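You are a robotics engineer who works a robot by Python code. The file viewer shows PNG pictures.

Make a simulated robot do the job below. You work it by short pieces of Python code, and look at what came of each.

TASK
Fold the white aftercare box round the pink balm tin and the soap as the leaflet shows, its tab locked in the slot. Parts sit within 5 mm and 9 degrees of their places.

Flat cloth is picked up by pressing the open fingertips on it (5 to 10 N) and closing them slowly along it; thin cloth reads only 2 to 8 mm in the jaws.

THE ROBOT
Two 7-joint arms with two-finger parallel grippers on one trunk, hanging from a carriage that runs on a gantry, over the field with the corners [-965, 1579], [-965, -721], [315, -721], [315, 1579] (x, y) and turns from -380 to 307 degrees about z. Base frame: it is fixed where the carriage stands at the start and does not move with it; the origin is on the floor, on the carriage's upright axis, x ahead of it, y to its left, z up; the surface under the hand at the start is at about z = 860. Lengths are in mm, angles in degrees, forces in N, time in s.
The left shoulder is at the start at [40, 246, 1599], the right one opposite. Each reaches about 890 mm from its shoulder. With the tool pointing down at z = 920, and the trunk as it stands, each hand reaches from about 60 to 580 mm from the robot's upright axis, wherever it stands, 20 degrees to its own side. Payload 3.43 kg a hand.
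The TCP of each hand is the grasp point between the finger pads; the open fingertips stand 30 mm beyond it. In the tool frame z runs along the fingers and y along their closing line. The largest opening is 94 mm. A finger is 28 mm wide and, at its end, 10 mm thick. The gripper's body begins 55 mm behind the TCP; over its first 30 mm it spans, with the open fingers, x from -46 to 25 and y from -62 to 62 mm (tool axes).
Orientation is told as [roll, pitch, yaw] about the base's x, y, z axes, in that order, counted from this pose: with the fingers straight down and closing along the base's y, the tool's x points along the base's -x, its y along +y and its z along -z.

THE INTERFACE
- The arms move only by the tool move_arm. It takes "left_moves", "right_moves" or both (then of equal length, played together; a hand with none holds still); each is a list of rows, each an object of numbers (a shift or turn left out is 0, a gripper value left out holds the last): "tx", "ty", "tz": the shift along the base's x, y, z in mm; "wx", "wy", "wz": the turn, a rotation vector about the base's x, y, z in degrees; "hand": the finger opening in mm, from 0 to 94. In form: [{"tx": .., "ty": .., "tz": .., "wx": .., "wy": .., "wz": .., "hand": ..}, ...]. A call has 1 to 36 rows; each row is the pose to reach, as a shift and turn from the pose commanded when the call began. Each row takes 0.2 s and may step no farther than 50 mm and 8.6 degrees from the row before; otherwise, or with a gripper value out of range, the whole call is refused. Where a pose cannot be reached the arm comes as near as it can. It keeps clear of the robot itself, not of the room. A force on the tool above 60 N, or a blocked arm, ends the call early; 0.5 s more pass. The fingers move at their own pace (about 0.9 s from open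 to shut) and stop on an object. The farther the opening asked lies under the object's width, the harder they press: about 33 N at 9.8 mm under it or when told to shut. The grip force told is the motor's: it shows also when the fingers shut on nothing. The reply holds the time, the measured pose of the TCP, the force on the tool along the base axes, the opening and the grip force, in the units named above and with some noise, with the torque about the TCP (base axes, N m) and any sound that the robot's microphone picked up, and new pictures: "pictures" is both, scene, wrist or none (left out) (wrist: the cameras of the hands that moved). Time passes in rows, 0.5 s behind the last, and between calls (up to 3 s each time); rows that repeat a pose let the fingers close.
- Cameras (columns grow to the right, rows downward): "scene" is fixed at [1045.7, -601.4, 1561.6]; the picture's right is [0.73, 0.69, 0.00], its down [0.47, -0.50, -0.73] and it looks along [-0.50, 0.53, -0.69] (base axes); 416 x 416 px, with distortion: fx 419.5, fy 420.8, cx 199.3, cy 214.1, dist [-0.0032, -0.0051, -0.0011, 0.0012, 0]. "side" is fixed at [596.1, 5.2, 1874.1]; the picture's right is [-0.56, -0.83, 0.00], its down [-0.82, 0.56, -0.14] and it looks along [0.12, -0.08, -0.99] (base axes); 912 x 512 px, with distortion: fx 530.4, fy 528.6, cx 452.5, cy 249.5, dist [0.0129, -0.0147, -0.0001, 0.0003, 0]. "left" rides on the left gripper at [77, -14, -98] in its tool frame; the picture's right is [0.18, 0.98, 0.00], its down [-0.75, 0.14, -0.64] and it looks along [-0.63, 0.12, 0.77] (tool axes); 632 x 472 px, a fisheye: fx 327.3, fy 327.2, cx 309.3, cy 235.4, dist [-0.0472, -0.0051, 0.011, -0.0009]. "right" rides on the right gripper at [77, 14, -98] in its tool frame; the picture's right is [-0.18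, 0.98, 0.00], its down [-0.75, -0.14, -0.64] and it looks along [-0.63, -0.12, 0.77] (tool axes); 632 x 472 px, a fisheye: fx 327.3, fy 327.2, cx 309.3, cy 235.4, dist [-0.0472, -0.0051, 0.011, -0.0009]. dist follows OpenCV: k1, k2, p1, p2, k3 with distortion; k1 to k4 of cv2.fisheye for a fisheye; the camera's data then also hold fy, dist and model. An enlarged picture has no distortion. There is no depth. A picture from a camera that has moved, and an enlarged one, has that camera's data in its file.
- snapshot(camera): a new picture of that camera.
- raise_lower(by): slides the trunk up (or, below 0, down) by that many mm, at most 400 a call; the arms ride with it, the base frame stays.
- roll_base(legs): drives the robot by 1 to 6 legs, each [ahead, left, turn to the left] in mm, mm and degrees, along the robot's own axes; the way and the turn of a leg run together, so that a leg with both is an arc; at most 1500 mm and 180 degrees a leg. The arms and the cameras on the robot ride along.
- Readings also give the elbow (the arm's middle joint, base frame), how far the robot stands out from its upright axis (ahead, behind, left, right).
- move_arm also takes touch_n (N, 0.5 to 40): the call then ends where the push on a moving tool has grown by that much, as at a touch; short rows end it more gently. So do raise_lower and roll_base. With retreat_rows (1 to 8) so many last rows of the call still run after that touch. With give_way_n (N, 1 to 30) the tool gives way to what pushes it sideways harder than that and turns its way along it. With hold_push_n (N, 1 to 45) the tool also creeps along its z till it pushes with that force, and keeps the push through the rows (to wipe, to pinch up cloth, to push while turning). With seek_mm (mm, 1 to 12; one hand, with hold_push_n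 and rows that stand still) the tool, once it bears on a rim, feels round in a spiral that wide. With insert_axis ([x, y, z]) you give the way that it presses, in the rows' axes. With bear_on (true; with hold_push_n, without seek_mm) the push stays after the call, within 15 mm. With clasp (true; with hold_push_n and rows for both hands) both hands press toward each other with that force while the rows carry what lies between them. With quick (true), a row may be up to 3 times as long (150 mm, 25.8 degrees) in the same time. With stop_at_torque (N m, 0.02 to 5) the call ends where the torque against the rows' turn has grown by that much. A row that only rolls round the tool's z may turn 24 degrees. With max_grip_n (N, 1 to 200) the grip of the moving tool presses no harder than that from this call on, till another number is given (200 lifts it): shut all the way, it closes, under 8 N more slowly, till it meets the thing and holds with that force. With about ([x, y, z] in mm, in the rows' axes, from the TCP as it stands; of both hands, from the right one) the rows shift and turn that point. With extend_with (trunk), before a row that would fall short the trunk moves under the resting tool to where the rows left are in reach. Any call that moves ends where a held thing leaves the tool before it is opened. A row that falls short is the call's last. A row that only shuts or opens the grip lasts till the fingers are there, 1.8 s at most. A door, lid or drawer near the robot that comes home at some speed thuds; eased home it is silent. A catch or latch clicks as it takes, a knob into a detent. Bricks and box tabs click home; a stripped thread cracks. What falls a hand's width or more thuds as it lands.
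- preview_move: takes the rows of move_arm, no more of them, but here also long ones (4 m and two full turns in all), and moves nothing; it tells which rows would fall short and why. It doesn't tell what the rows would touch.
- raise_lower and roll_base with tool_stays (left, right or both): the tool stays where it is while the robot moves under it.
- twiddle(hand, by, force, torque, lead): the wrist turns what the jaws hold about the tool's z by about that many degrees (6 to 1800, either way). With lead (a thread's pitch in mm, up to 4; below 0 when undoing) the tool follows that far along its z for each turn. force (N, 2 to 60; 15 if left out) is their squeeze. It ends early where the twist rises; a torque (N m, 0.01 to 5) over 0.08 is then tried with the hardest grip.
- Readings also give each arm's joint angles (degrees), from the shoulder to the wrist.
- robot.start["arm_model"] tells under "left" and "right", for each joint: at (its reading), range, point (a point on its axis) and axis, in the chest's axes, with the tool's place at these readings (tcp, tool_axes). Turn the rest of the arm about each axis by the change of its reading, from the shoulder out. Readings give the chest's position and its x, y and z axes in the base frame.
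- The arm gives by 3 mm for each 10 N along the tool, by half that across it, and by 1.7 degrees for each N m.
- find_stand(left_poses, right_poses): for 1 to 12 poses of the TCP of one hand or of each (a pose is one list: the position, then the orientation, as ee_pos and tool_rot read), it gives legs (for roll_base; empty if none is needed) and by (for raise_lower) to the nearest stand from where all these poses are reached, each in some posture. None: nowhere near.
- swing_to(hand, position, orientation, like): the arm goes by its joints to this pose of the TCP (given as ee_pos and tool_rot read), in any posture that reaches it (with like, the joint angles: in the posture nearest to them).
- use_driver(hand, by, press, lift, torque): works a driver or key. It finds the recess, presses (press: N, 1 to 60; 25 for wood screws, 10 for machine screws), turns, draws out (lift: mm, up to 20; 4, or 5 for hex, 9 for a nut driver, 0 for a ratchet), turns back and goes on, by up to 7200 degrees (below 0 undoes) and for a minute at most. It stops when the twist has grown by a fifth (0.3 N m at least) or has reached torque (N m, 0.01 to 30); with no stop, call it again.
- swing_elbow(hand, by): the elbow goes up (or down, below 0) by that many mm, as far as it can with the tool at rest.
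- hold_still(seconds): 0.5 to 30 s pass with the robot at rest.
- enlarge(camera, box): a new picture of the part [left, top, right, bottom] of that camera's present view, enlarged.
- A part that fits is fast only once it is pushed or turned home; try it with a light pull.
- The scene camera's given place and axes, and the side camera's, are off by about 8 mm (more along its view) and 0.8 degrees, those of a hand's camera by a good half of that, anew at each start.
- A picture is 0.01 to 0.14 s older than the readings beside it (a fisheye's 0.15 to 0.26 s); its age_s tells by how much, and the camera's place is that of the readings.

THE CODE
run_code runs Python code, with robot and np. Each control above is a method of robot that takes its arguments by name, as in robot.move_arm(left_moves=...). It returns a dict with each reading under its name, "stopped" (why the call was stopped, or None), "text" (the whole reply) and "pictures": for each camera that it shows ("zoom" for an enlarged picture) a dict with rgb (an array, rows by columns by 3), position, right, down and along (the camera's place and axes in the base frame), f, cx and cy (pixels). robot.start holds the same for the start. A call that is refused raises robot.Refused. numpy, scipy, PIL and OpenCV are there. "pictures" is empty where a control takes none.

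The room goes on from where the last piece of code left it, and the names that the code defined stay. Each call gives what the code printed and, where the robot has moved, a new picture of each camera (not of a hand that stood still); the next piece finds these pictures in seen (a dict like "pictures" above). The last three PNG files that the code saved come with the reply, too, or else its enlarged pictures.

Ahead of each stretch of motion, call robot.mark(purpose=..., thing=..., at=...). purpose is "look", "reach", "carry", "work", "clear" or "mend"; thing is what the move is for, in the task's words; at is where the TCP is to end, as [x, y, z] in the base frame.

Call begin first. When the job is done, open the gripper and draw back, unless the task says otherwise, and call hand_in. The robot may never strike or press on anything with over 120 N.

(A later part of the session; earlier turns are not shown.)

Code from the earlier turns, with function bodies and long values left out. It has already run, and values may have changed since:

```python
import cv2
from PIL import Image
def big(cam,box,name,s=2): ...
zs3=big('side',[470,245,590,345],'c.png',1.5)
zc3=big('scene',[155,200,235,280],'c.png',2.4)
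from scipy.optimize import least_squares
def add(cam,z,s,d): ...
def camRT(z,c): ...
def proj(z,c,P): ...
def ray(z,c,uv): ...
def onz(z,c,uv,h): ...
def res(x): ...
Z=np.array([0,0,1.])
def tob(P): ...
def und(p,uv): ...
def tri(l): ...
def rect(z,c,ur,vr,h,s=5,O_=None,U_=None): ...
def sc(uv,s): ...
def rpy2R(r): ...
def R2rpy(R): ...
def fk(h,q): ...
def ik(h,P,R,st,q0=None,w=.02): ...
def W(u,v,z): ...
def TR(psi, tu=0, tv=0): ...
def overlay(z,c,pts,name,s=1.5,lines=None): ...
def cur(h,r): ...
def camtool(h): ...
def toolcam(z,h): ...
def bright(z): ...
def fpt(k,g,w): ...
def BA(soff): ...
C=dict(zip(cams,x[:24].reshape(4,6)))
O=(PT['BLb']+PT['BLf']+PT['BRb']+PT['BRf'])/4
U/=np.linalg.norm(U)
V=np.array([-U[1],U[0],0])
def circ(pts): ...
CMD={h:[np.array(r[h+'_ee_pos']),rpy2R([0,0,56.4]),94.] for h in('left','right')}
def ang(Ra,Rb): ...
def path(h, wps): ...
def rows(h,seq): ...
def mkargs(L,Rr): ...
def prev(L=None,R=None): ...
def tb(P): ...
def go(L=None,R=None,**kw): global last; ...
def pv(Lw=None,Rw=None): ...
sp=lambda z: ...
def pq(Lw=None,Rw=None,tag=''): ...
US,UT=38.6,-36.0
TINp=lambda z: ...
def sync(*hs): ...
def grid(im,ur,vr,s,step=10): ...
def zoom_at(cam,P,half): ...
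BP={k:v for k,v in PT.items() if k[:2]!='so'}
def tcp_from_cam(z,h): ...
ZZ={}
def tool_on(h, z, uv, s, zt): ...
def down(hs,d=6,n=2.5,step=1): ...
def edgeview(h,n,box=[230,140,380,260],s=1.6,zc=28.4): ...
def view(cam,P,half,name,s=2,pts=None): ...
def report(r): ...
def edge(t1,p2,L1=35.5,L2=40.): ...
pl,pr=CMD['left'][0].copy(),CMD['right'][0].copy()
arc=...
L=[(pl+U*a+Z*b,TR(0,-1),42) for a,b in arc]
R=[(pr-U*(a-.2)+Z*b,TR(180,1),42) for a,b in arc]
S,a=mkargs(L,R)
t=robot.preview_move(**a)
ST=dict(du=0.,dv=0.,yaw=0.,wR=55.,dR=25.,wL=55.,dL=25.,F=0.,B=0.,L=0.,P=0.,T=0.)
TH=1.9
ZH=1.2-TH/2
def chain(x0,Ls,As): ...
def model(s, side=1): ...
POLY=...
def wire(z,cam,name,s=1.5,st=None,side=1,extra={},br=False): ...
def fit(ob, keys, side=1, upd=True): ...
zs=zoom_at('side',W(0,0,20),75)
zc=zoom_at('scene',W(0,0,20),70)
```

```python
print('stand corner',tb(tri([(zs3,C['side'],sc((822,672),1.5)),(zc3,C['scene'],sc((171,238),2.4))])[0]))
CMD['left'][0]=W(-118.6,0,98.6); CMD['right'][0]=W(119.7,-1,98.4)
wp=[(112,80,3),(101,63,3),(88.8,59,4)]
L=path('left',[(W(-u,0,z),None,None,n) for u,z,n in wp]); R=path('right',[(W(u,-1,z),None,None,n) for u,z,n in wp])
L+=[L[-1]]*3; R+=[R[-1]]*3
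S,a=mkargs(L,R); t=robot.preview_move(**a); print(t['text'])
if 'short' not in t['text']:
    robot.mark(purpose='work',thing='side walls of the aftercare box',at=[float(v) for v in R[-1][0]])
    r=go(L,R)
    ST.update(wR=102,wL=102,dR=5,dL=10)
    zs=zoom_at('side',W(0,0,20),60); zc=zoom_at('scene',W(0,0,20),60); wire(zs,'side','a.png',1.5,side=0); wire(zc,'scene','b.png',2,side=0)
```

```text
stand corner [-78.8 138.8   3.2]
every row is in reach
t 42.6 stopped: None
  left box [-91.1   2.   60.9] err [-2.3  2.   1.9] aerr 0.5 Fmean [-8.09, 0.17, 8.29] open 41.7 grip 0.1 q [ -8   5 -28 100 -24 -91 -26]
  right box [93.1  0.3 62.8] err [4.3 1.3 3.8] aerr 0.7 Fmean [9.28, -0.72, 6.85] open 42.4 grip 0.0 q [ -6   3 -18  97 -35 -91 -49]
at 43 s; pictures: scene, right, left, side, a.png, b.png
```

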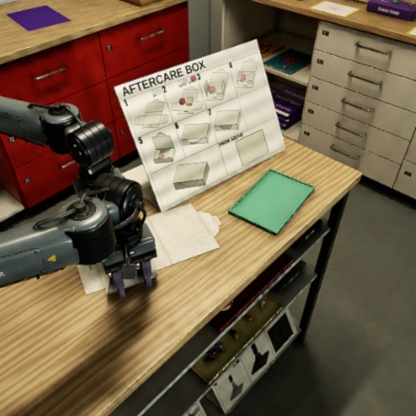

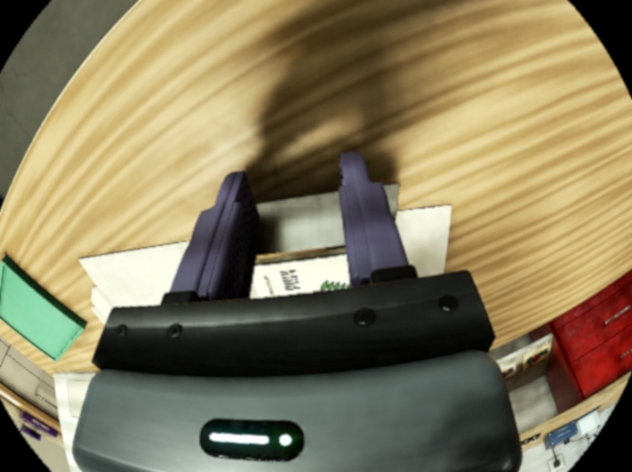

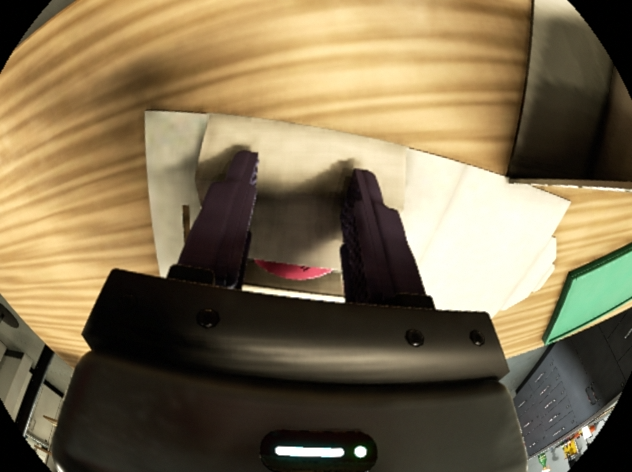

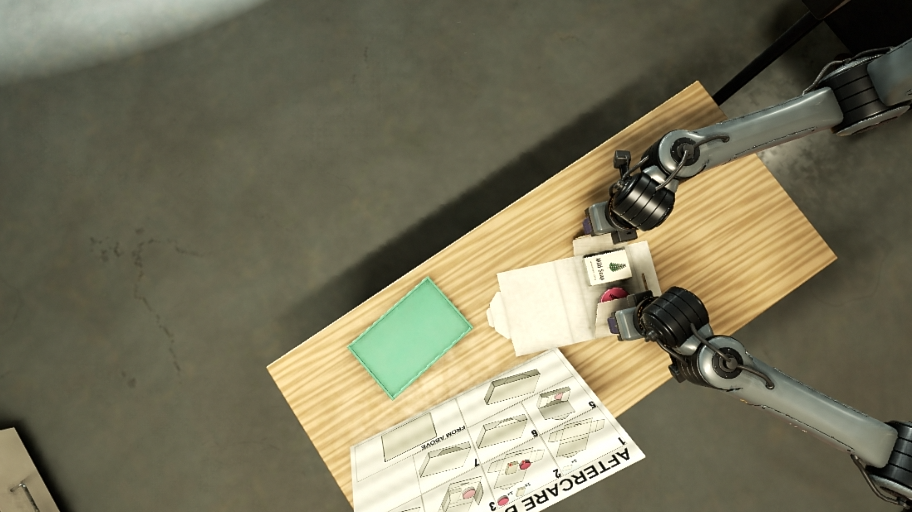

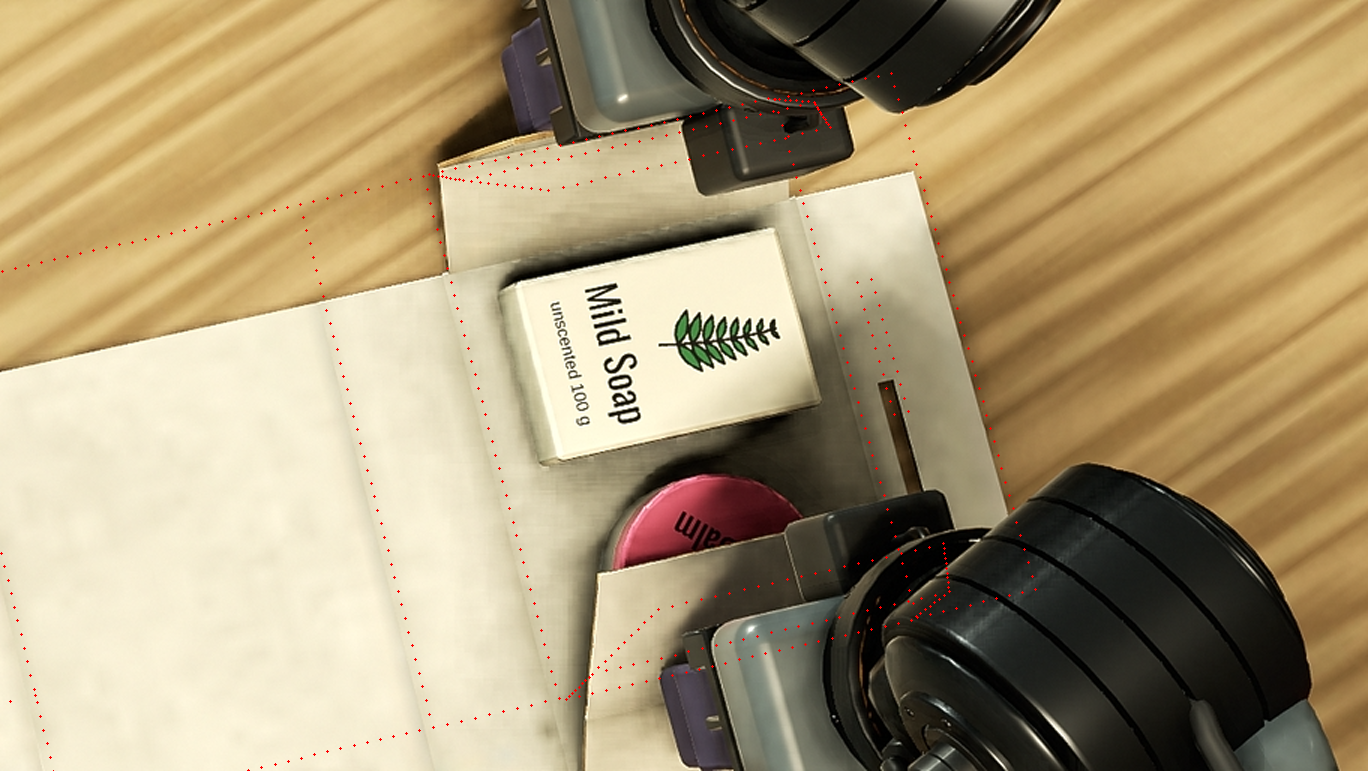

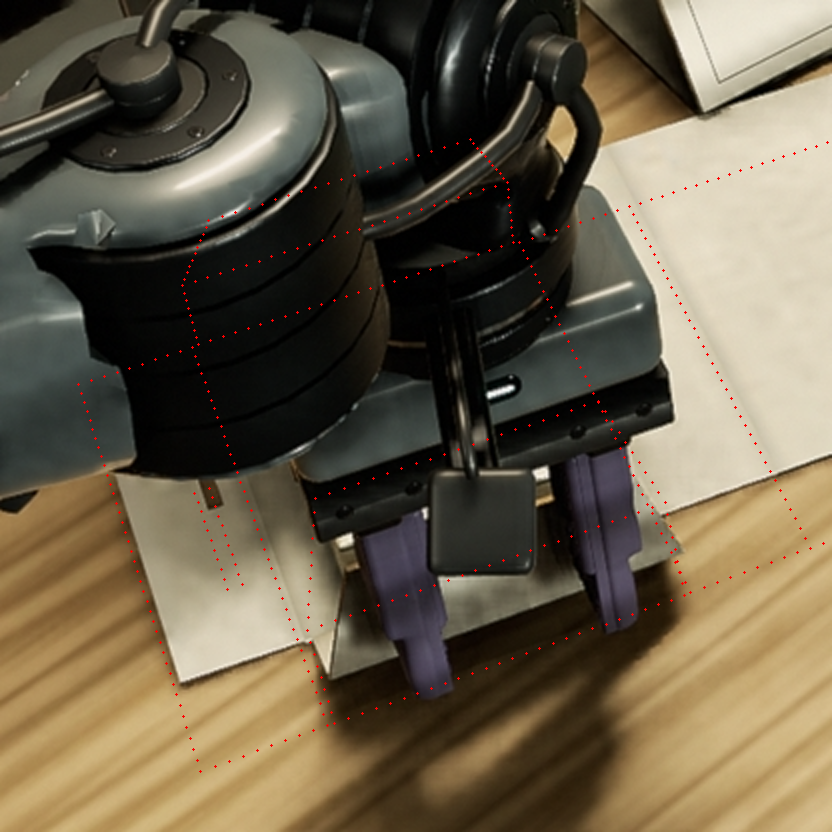

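```python
ST.update(du=-31,wR=30,dR=80,wL=118,dL=40)
fit([('side',zs,1.5,dict(FR=(914,172),BRb=(449,272),WRb=(440,165),DLb=(597,573),SRi=(879,384),SRo=(894,380),KR=(323,300))),('scene',zc,2,dict(FR=(181,683),DRf=(345,570),WRf=(329,679),WRb=(683,551),BRf=(311,641)),0)],['du','dv','yaw','wR','dR','wL','dL'])
zs=zoom_at('side',W(-30,0,20),60); wire(zs,'side','a.png',1.5,side=0)
for h,n in(('left','b.png'),('right','c.png')):
    z=robot.enlarge(camera=h,box=[130,90,470,320])['pictures']['zoom']; ZZ[h]=z; wire(z,h,n,1.8,side=-1,br=True)
```

```text
{'du': -30.5, 'dv': 1.9, 'yaw': -0.6, 'wR': 32.6, 'dR': 60.6, 'wL': 135.4, 'dL': 33.5} rms mm 0.38
at 43 s; pictures: a.png, b.png, c.png
```

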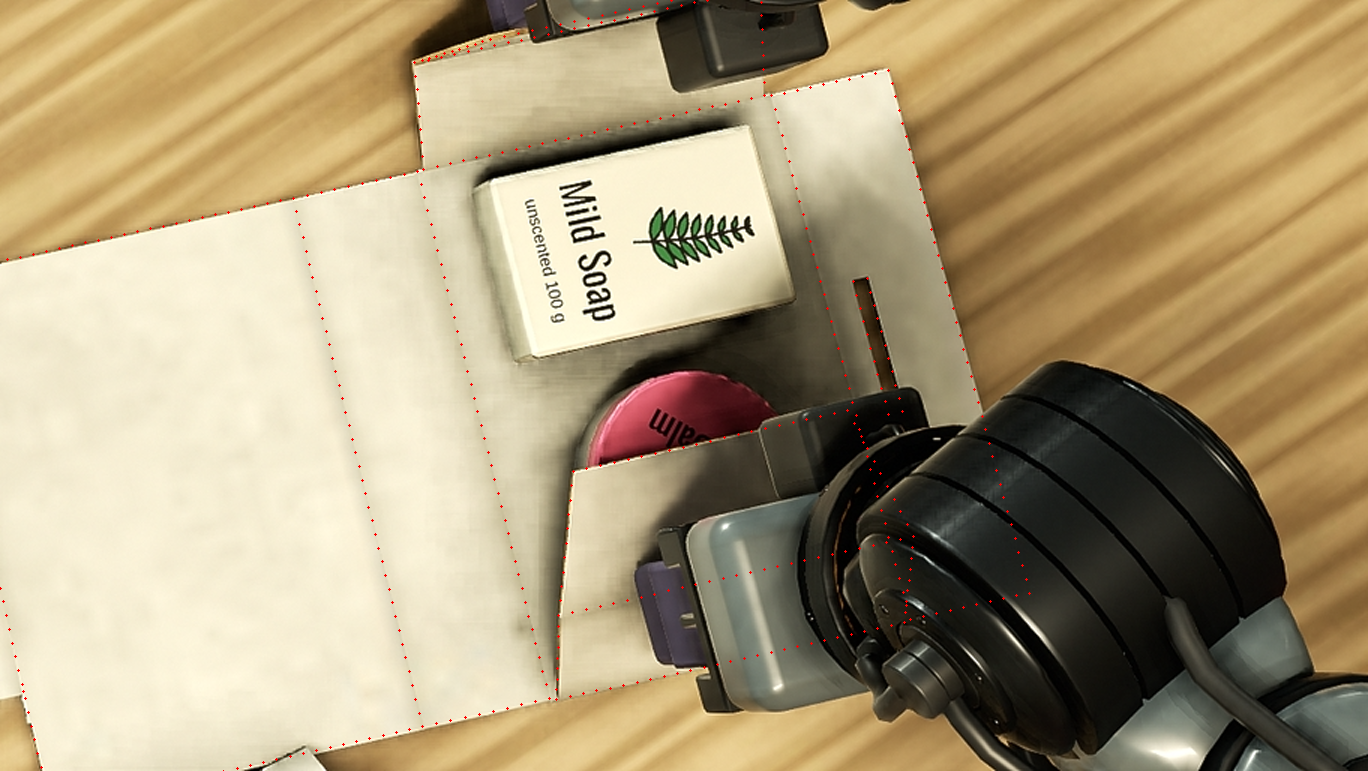

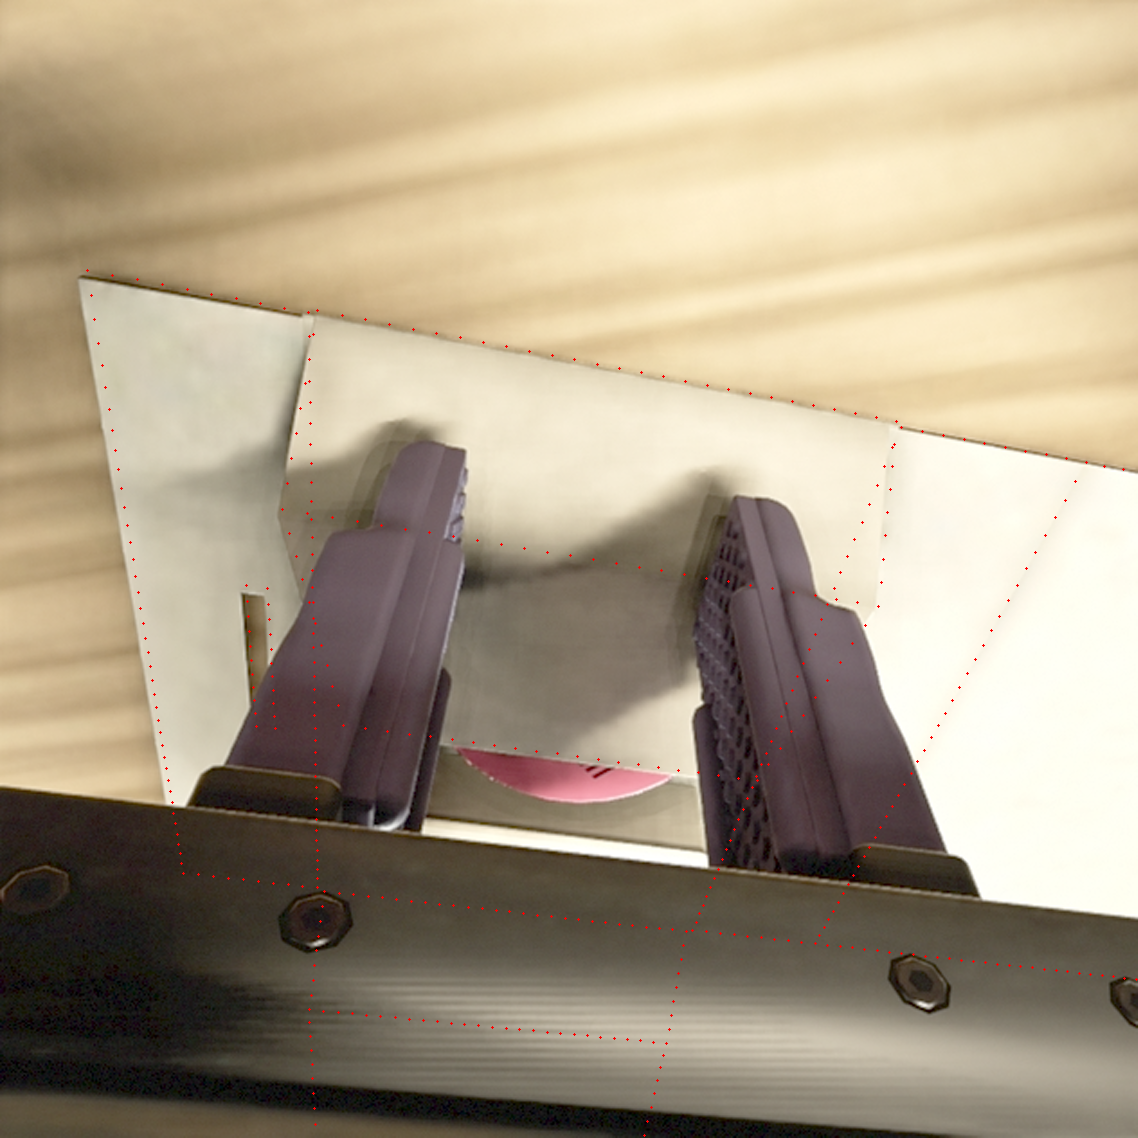

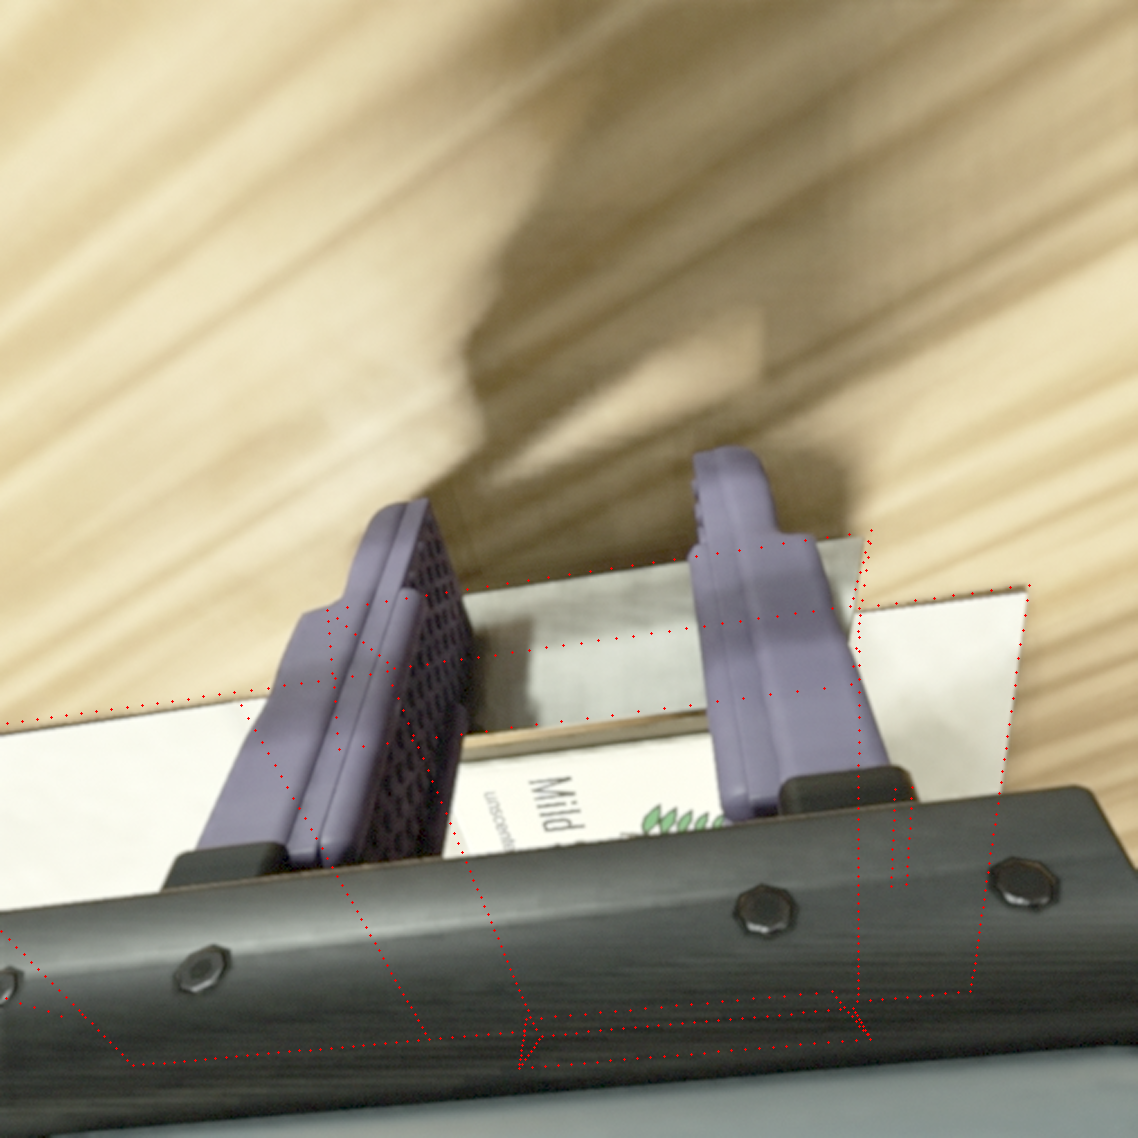

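```python
robot.mark(purpose='mend',thing='side walls of the aftercare box',at=[float(v) for v in W(122,0,55)])
L=path('left',[(W(-96,0,70),None,None,2),(W(-122,0,105),None,None,4)]); R=path('right',[(W(98,-1,62),None,None,2),(W(122,0,58),None,None,4)])
pq_=lambda L,R: print(robot.preview_move(**mkargs(L,R)[1])['text'])
pq_(L,R)
r=go(L,R)
zs=zoom_at('side',W(-30,0,20),65); zc=zoom_at('scene',W(-30,0,20),60); wire(zs,'side','a.png',1.5,side=0); wire(zc,'scene','b.png',2,side=0)
z=robot.enlarge(camera='left',box=[130,90,470,320])['pictures']['zoom']; ZZ['left']=z; wire(z,'left','c.png',1.6,side=-1,br=True)
```

```text
every row is in reach
t 44.3 stopped: None
  left box [-122.6   -0.3  105.3] err [-0.6 -0.3  0.3] aerr 0.1 F [-1.21, 0.06, 0.2] open 41.7 grip 0.0 q [-14   2 -20 110 -26 -98 -32]
  right box [121.5   0.1  59.3] err [-0.5  0.1  1.3] aerr 0.1 F [-0.26, 0.11, -0.4] open 42.5 grip 0.0 q [ -7   2 -12  97 -38 -90 -53]
at 44 s; pictures: scene, right, left, side, a.png, b.png, c.png
```

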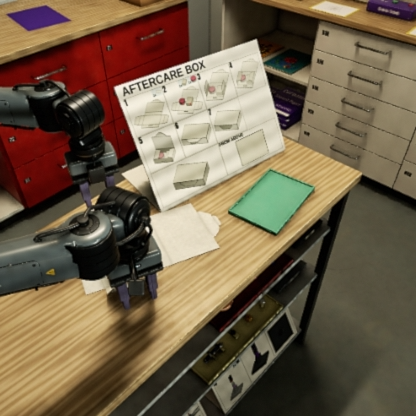

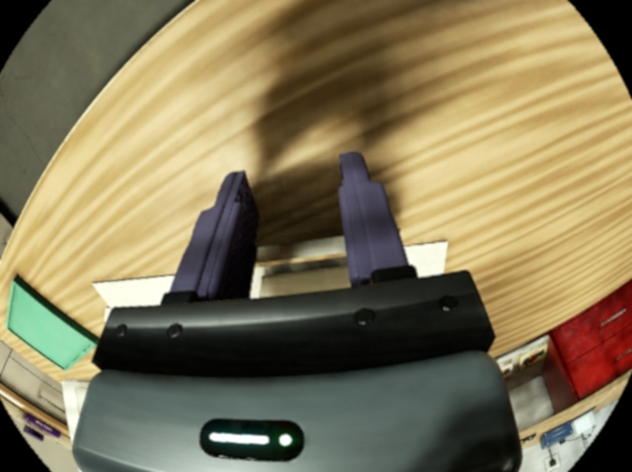

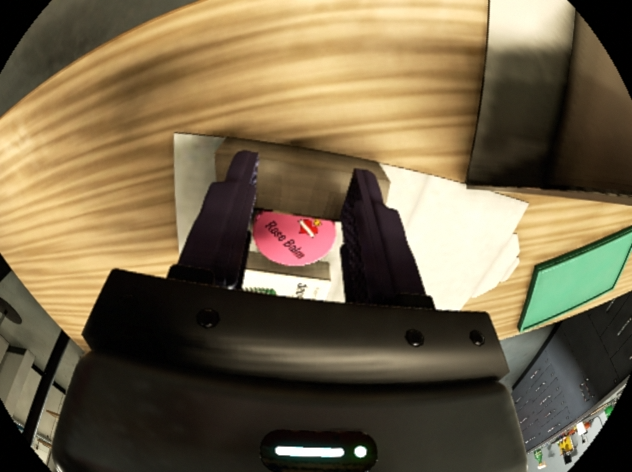

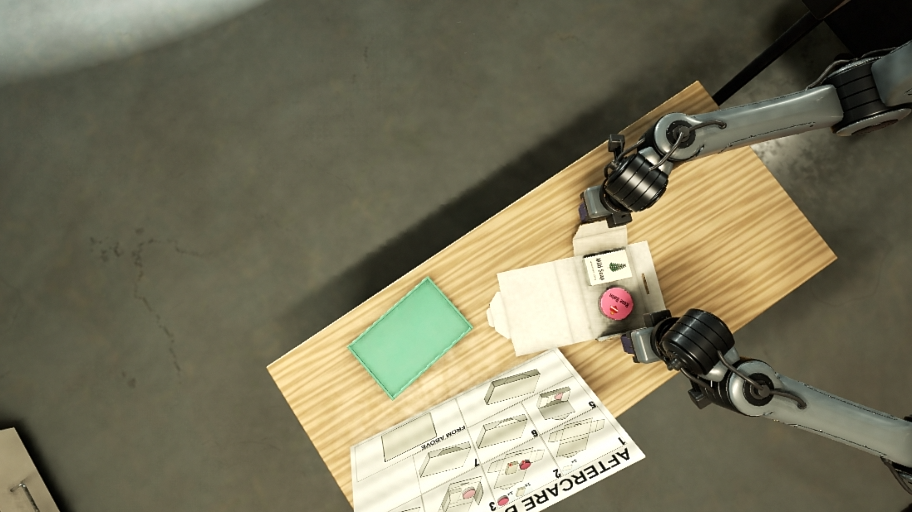

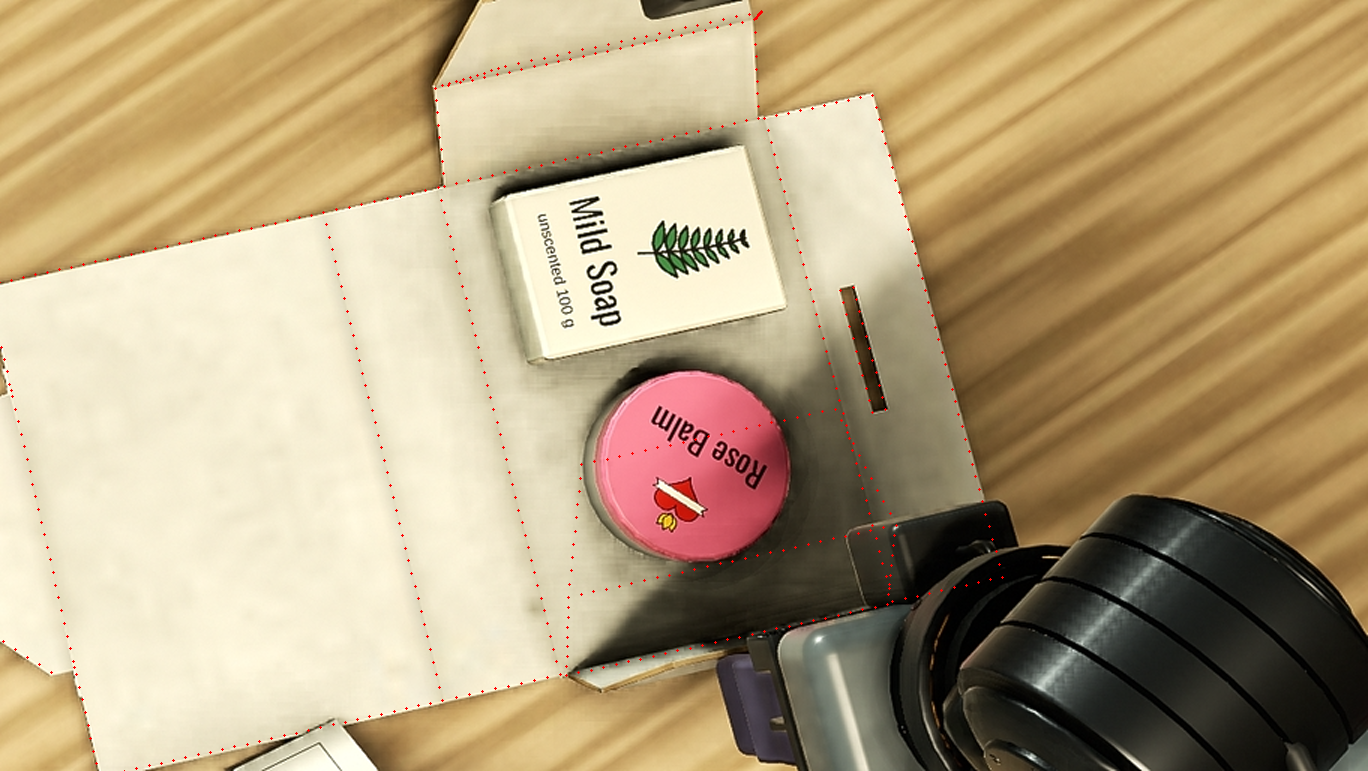

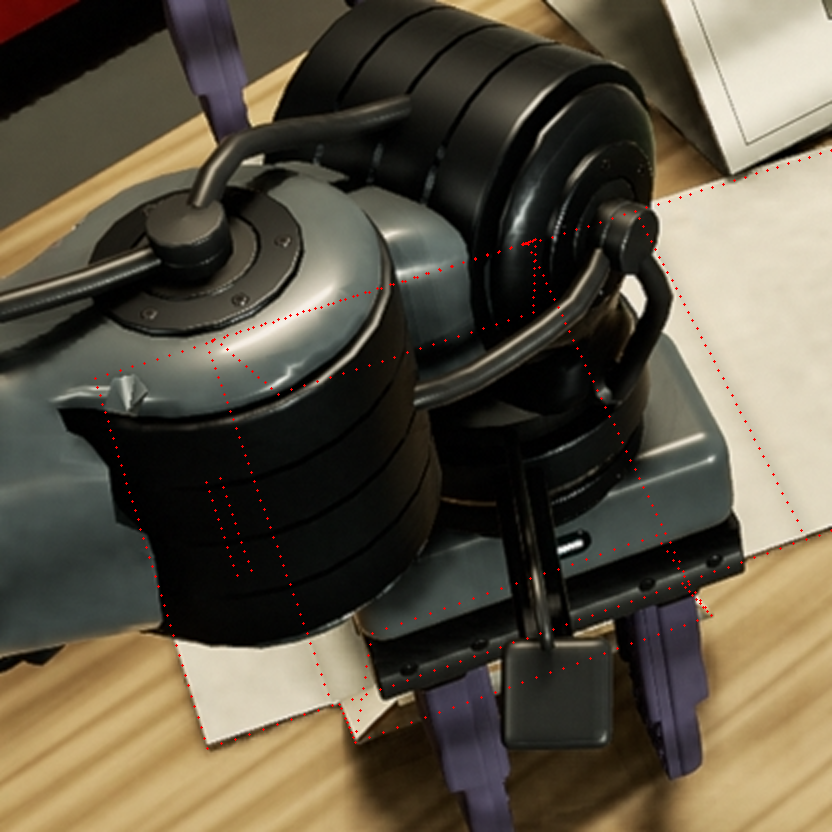

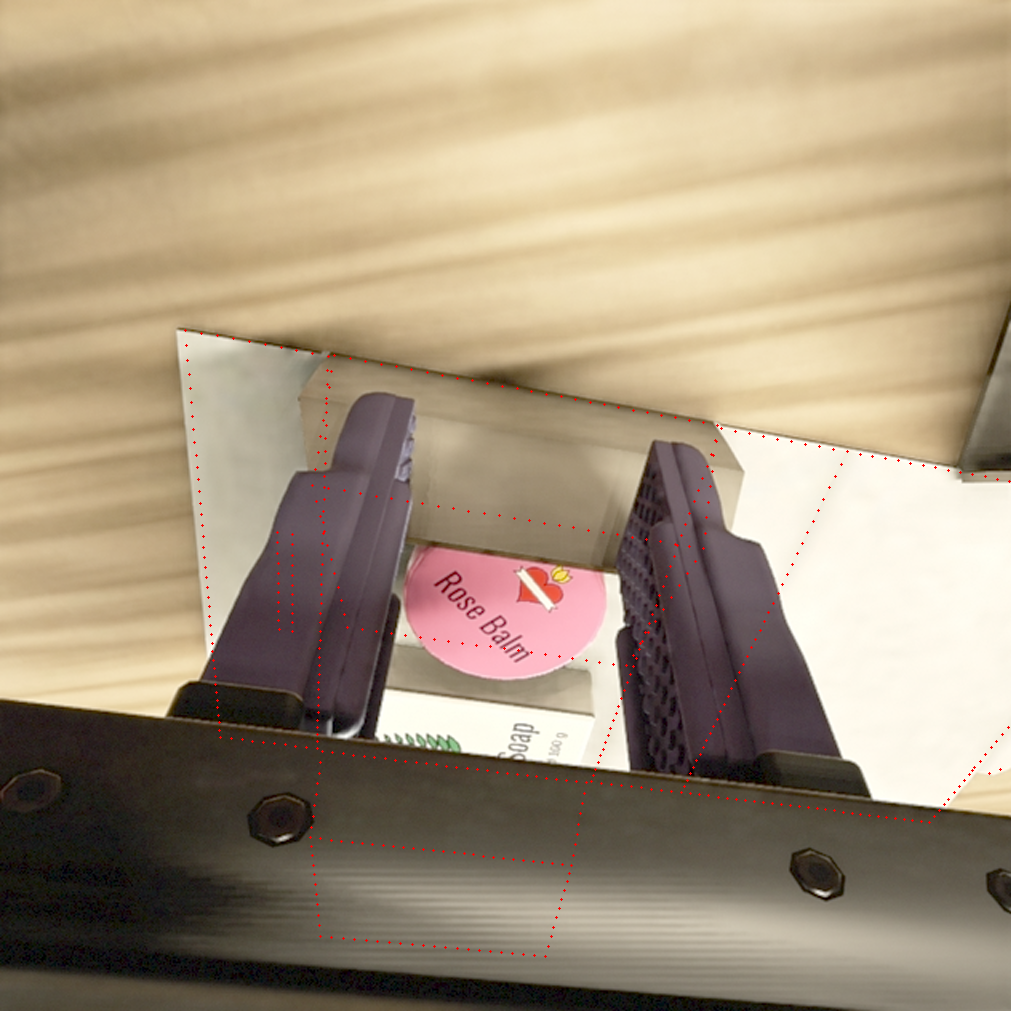

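```python
ST.update(wR=31,dR=30,wL=80,dL=20)
zs2_=zoom_at('side',W(60,0,30),35); zr=robot.enlarge(camera='right',box=[200,170,470,320])['pictures']['zoom']
fit([('side',zs,1.5,dict(FR=(873,93),BRb=(444,185),SRi=(840,289),SRo=(854,286),SLi=(873,412),SLo=(887,409))),('side',zs,1.5,dict(WRb=(435,86),WLb=(603,691),DLb=(685,659)),0),('left',ZZ['left'],1.6,dict(WLf=(299,398),WLb=(743,472)),-1),('scene',zc,2,dict(FR=(207,746),WRf=(357,741),WRb=(711,615),DRf=(401,700)),0)],['du','dv','yaw','wR','dR','wL','dL'])
wire(zs2_,'side','a.png',1.3,side=0); wire(ZZ['left'],'left','c.png',1.3,side=-1,br=True)
def boxframe():
    a=np.radians(ST['yaw']); return O+ST['du']*U+ST['dv']*V, np.cos(a)*U+np.sin(a)*V
def parts(name,z=None):
    z=z or zoom_at('side',W(ST['du'],ST['dv'],10),55); O_,U_=boxframe()
    im=rect(z,C['side'],(-100,100),(-70,70),23.4,5,O_,U_); im=grid(im,(-100,100),(-70,70),5)
    cv2.rectangle(im,(int((US-27+100)*5),int((70-40)*5)),(int((US+27+100)*5),int((70+40)*5)),(255,0,0),1); cv2.circle(im,(int((UT+100)*5),350),149,(0,0,255),1); Image.fromarray(im).save(name)
parts('b.png')
```

```text
{'du': -30.7, 'dv': 1.4, 'yaw': -0.2, 'wR': 32.0, 'dR': 30.0, 'wL': 84.7, 'dL': 15.3} rms mm 0.72
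at 44 s; pictures: a.png, c.png, b.png
```

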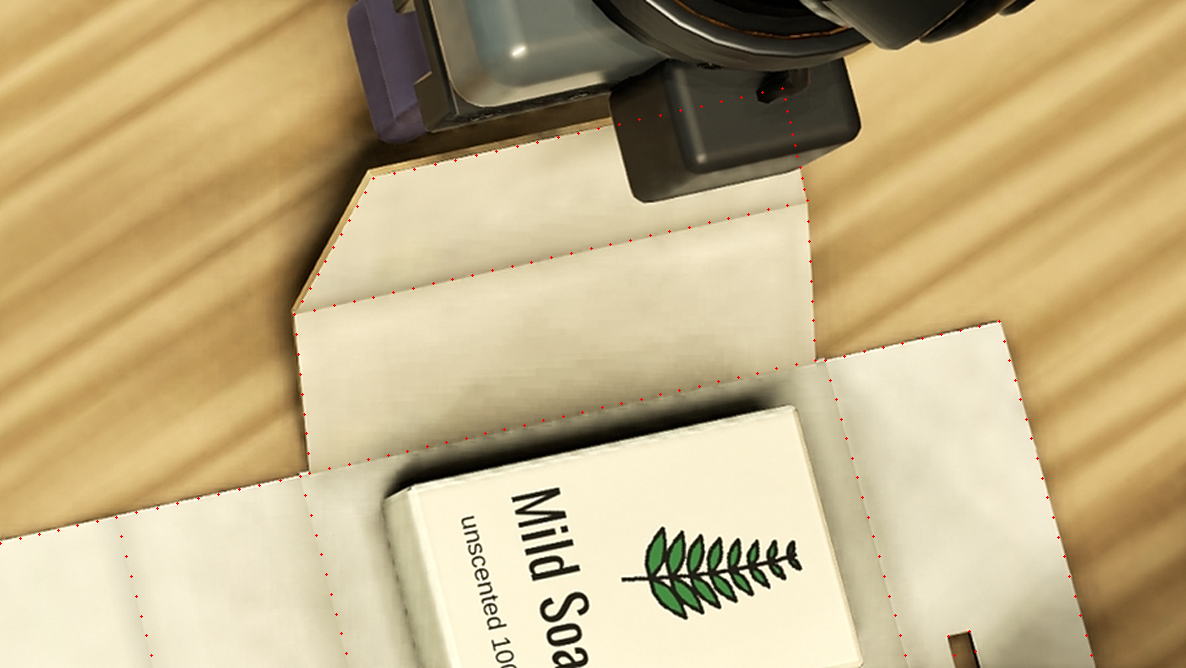

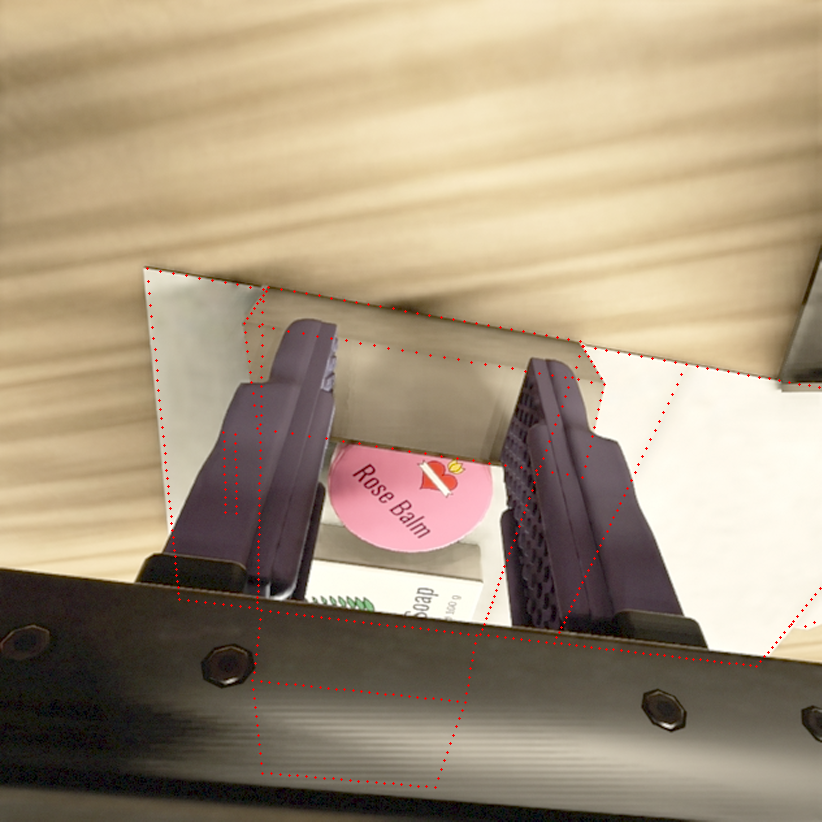

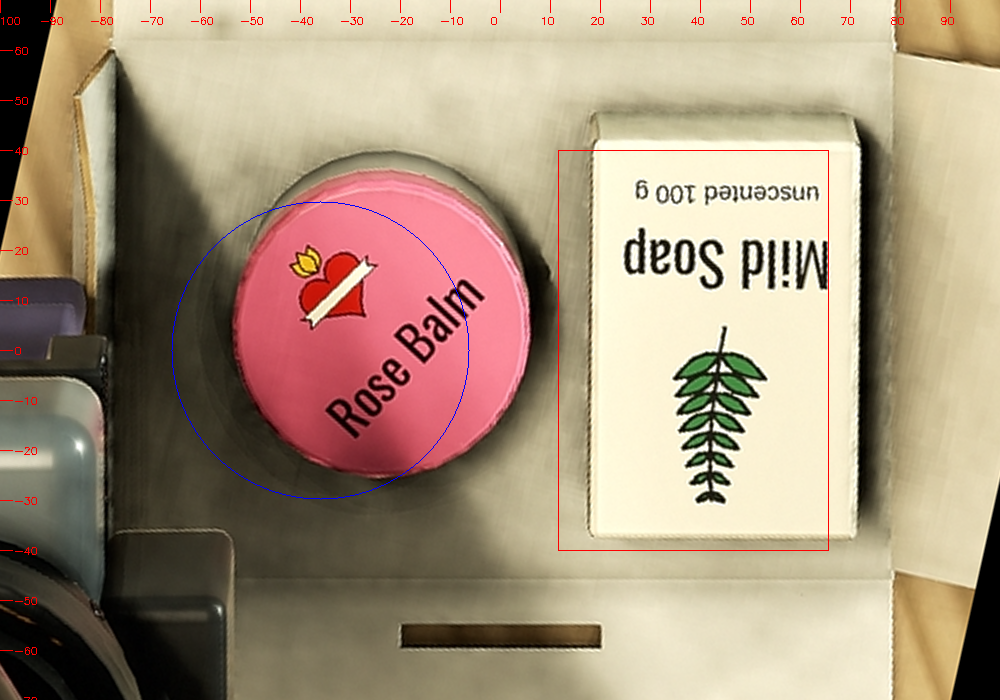

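```python
robot.mark(purpose='mend',thing='left side wall of the aftercare box',at=[float(v) for v in W(-168,0,92)])
L=path('left',[(W(-140,0,105),None,None,2),(W(-168,0,92),None,None,3)])
pq_(L,None)
r=go(L)
zs=zoom_at('side',W(-90,0,30),45); wire(zs,'side','a.png',1.4,side=0)
z=robot.enlarge(camera='left',box=[130,120,470,320])['pictures']['zoom']; ZZ['left']=z; wire(z,'left','c.png',1.6,side=-1,br=True)
```

```text
every row is in reach
t 45.7 stopped: None
  left box [-169.4    0.6   92.3] err [-1.4  0.6  0.3] aerr 0.2 F [-0.78, 0.34, 0.6] open 41.7 grip 0.0 q [-18   3 -13 112 -27 -95 -37]
  right box [121.5  -0.   59.3] err [-0.5 -0.   1.3] aerr 0.2 F [-0.35, 0.08, 0.6] open 42.5 grip 0.0 q [ -7   2 -12  97 -37 -90 -53]
at 46 s; pictures: scene, left, side, a.png, c.png
```

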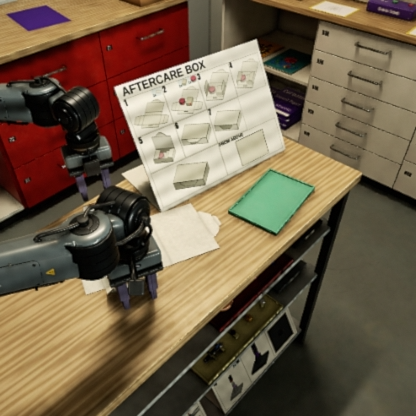

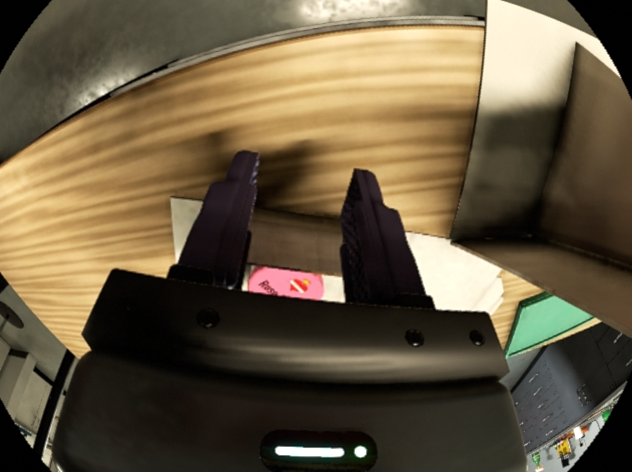

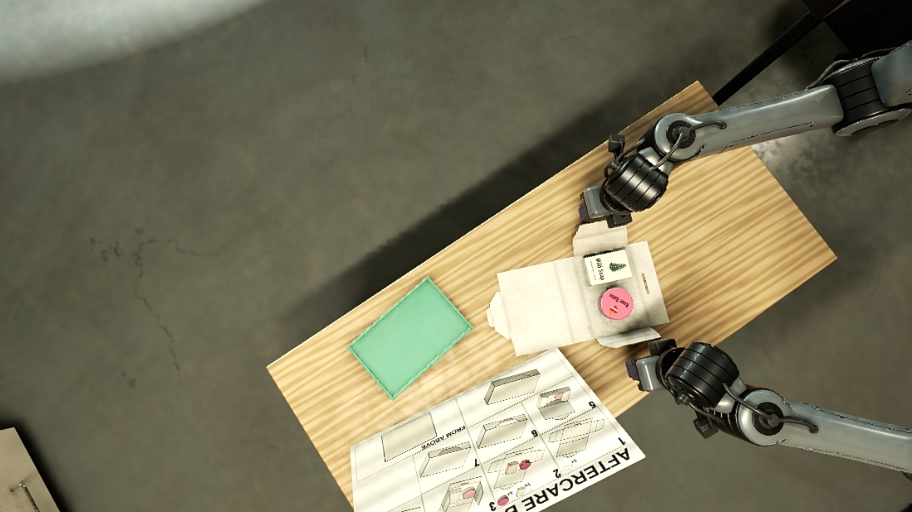

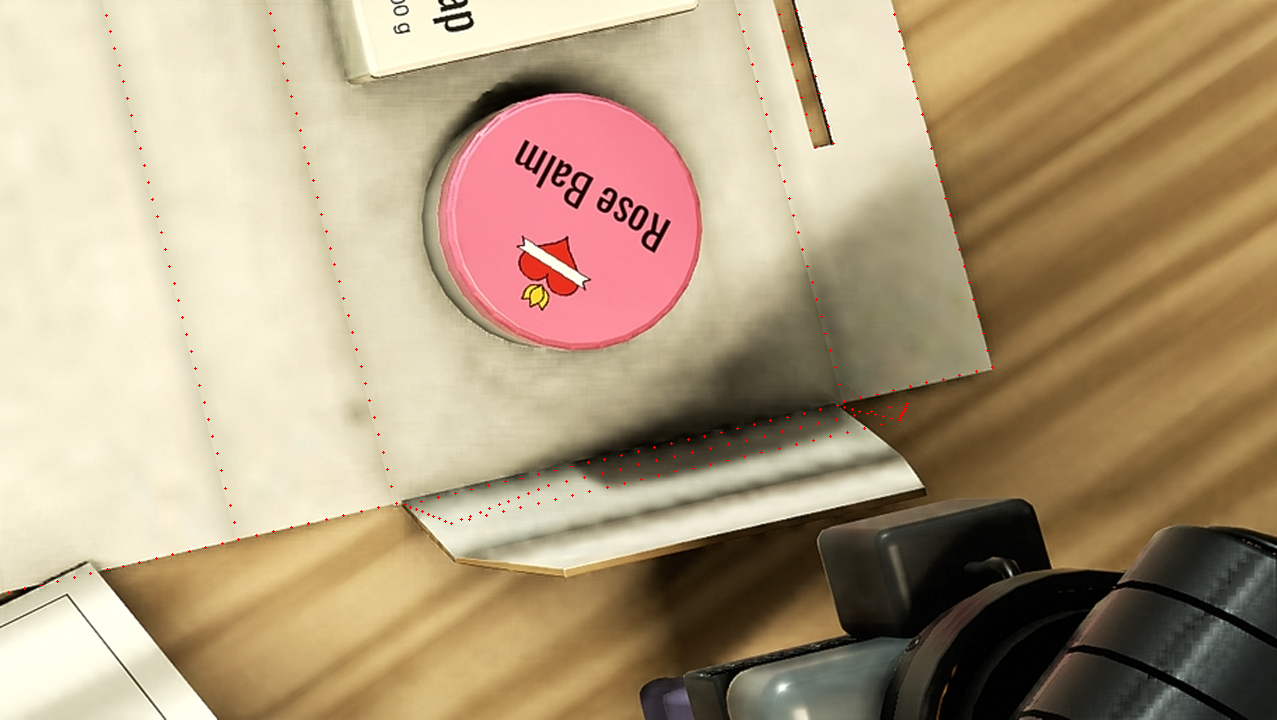

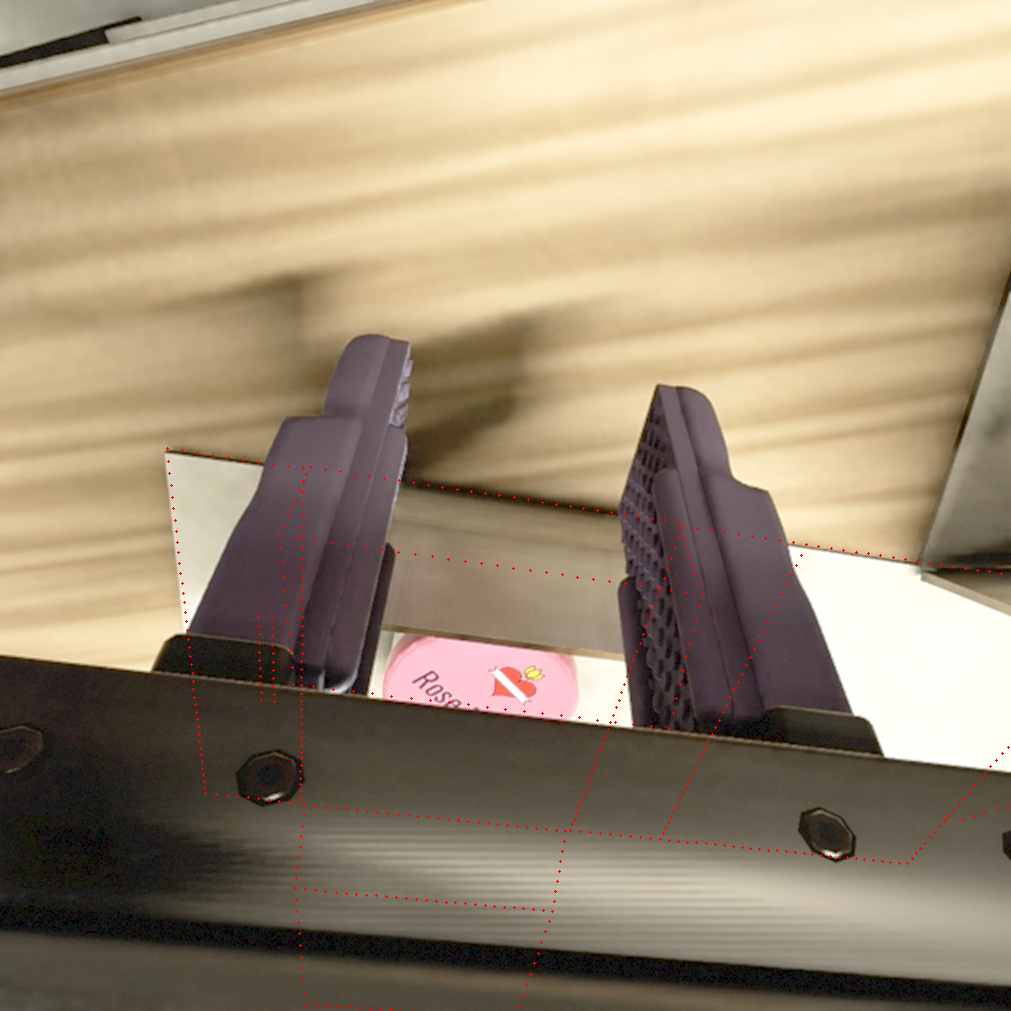

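```python
ST.update(wL=70,dL=12)
fit([('side',zs,1.4,dict(WLb=(456,560),DLb=(565,571),DLf=(925,491),FL=(992,369),SLi=(815,148),SLo=(833,144)),0)],['du','dv','wL','dL'])
zs=zoom_at('side',W(-30,0,20),70); wire(zs,'side','a.png',1.5,side=0)
print(model(ST,-1)['DLb'],tb(model(ST,-1)['DLb']),tb(model(ST,-1)['DRb']))
```

```text
{'du': -31.0, 'dv': 1.8, 'wL': 71.1, 'dL': 13.6} rms mm 0.31
[ 403.  -211.8  932.7] [-127.4   43.    73.6] [99.3 42.2 53.9]
at 46 s; pictures: a.png
```

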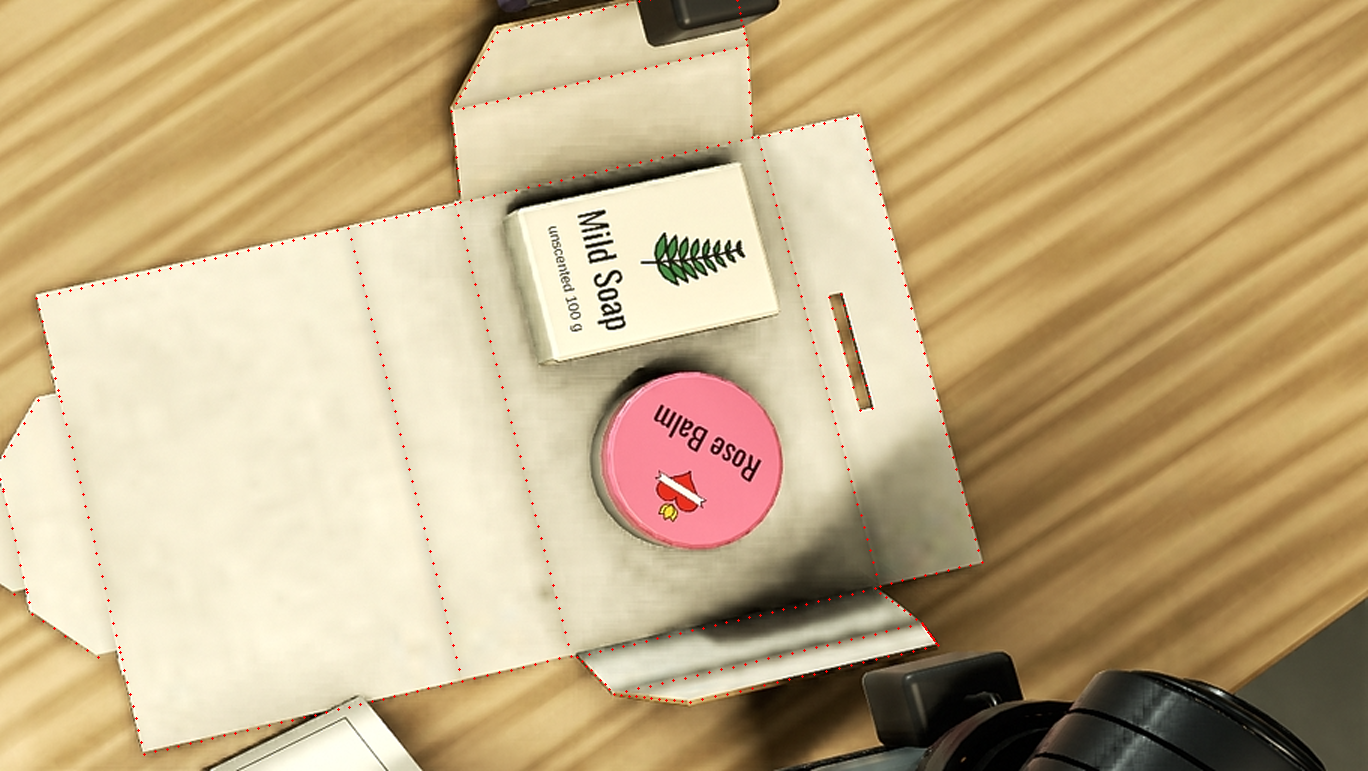

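```python
tin=np.array([-54.3,6.0])
Lw=[(W(-150,2,116),TR(0),80,2),(W(-75,6,112),None,80,3),(W(tin[0]-3,tin[1],70),None,80,3)]
pq(Lw+[(W(tin[0]-3,tin[1],35),None,80,3),(W(-70,2,35),None,80,2),(W(-34,-20,33),None,80,4)],[(None,None,42,13),(W(160,-20,80),None,42,4)])
robot.mark(purpose='mend',thing='pink balm tin',at=[float(v) for v in W(tin[0]-3,tin[1],35)])
r=go(path('left',Lw))
z=robot.enlarge(camera='left',box=[130,40,470,320])['pictures']['zoom']; ZZ['left']=z
wire(z,'left','a.png',1.6,extra={f't{k}':W(tin[0]+29.7*np.cos(k*np.pi/4),tin[1]+29.7*np.sin(k*np.pi/4),24.2) for k in range(8)})
print(tb(tcp_from_cam(z,'left')[0]))
```

```text
| every row is in reach
t 47.7 stopped: None
  left box [-59.9   7.3  69.3] err [-2.6  1.3 -0.7] aerr 0.3 F [0.54, 0.53, 1.4] open 79.7 grip 0.1 q [ -5   2 -30  97 -23 -92 -24]
  right box [122.7  -0.9  59.1] err [ 0.7 -0.9  1.1] aerr 0.2 F [-0.21, -0.3, -0.2] open 42.5 grip 0.1 q [ -7   2 -12  97 -37 -90 -53]
[-59.4   4.9  69.9]
at 48 s; pictures: scene, left, side, a.png
```

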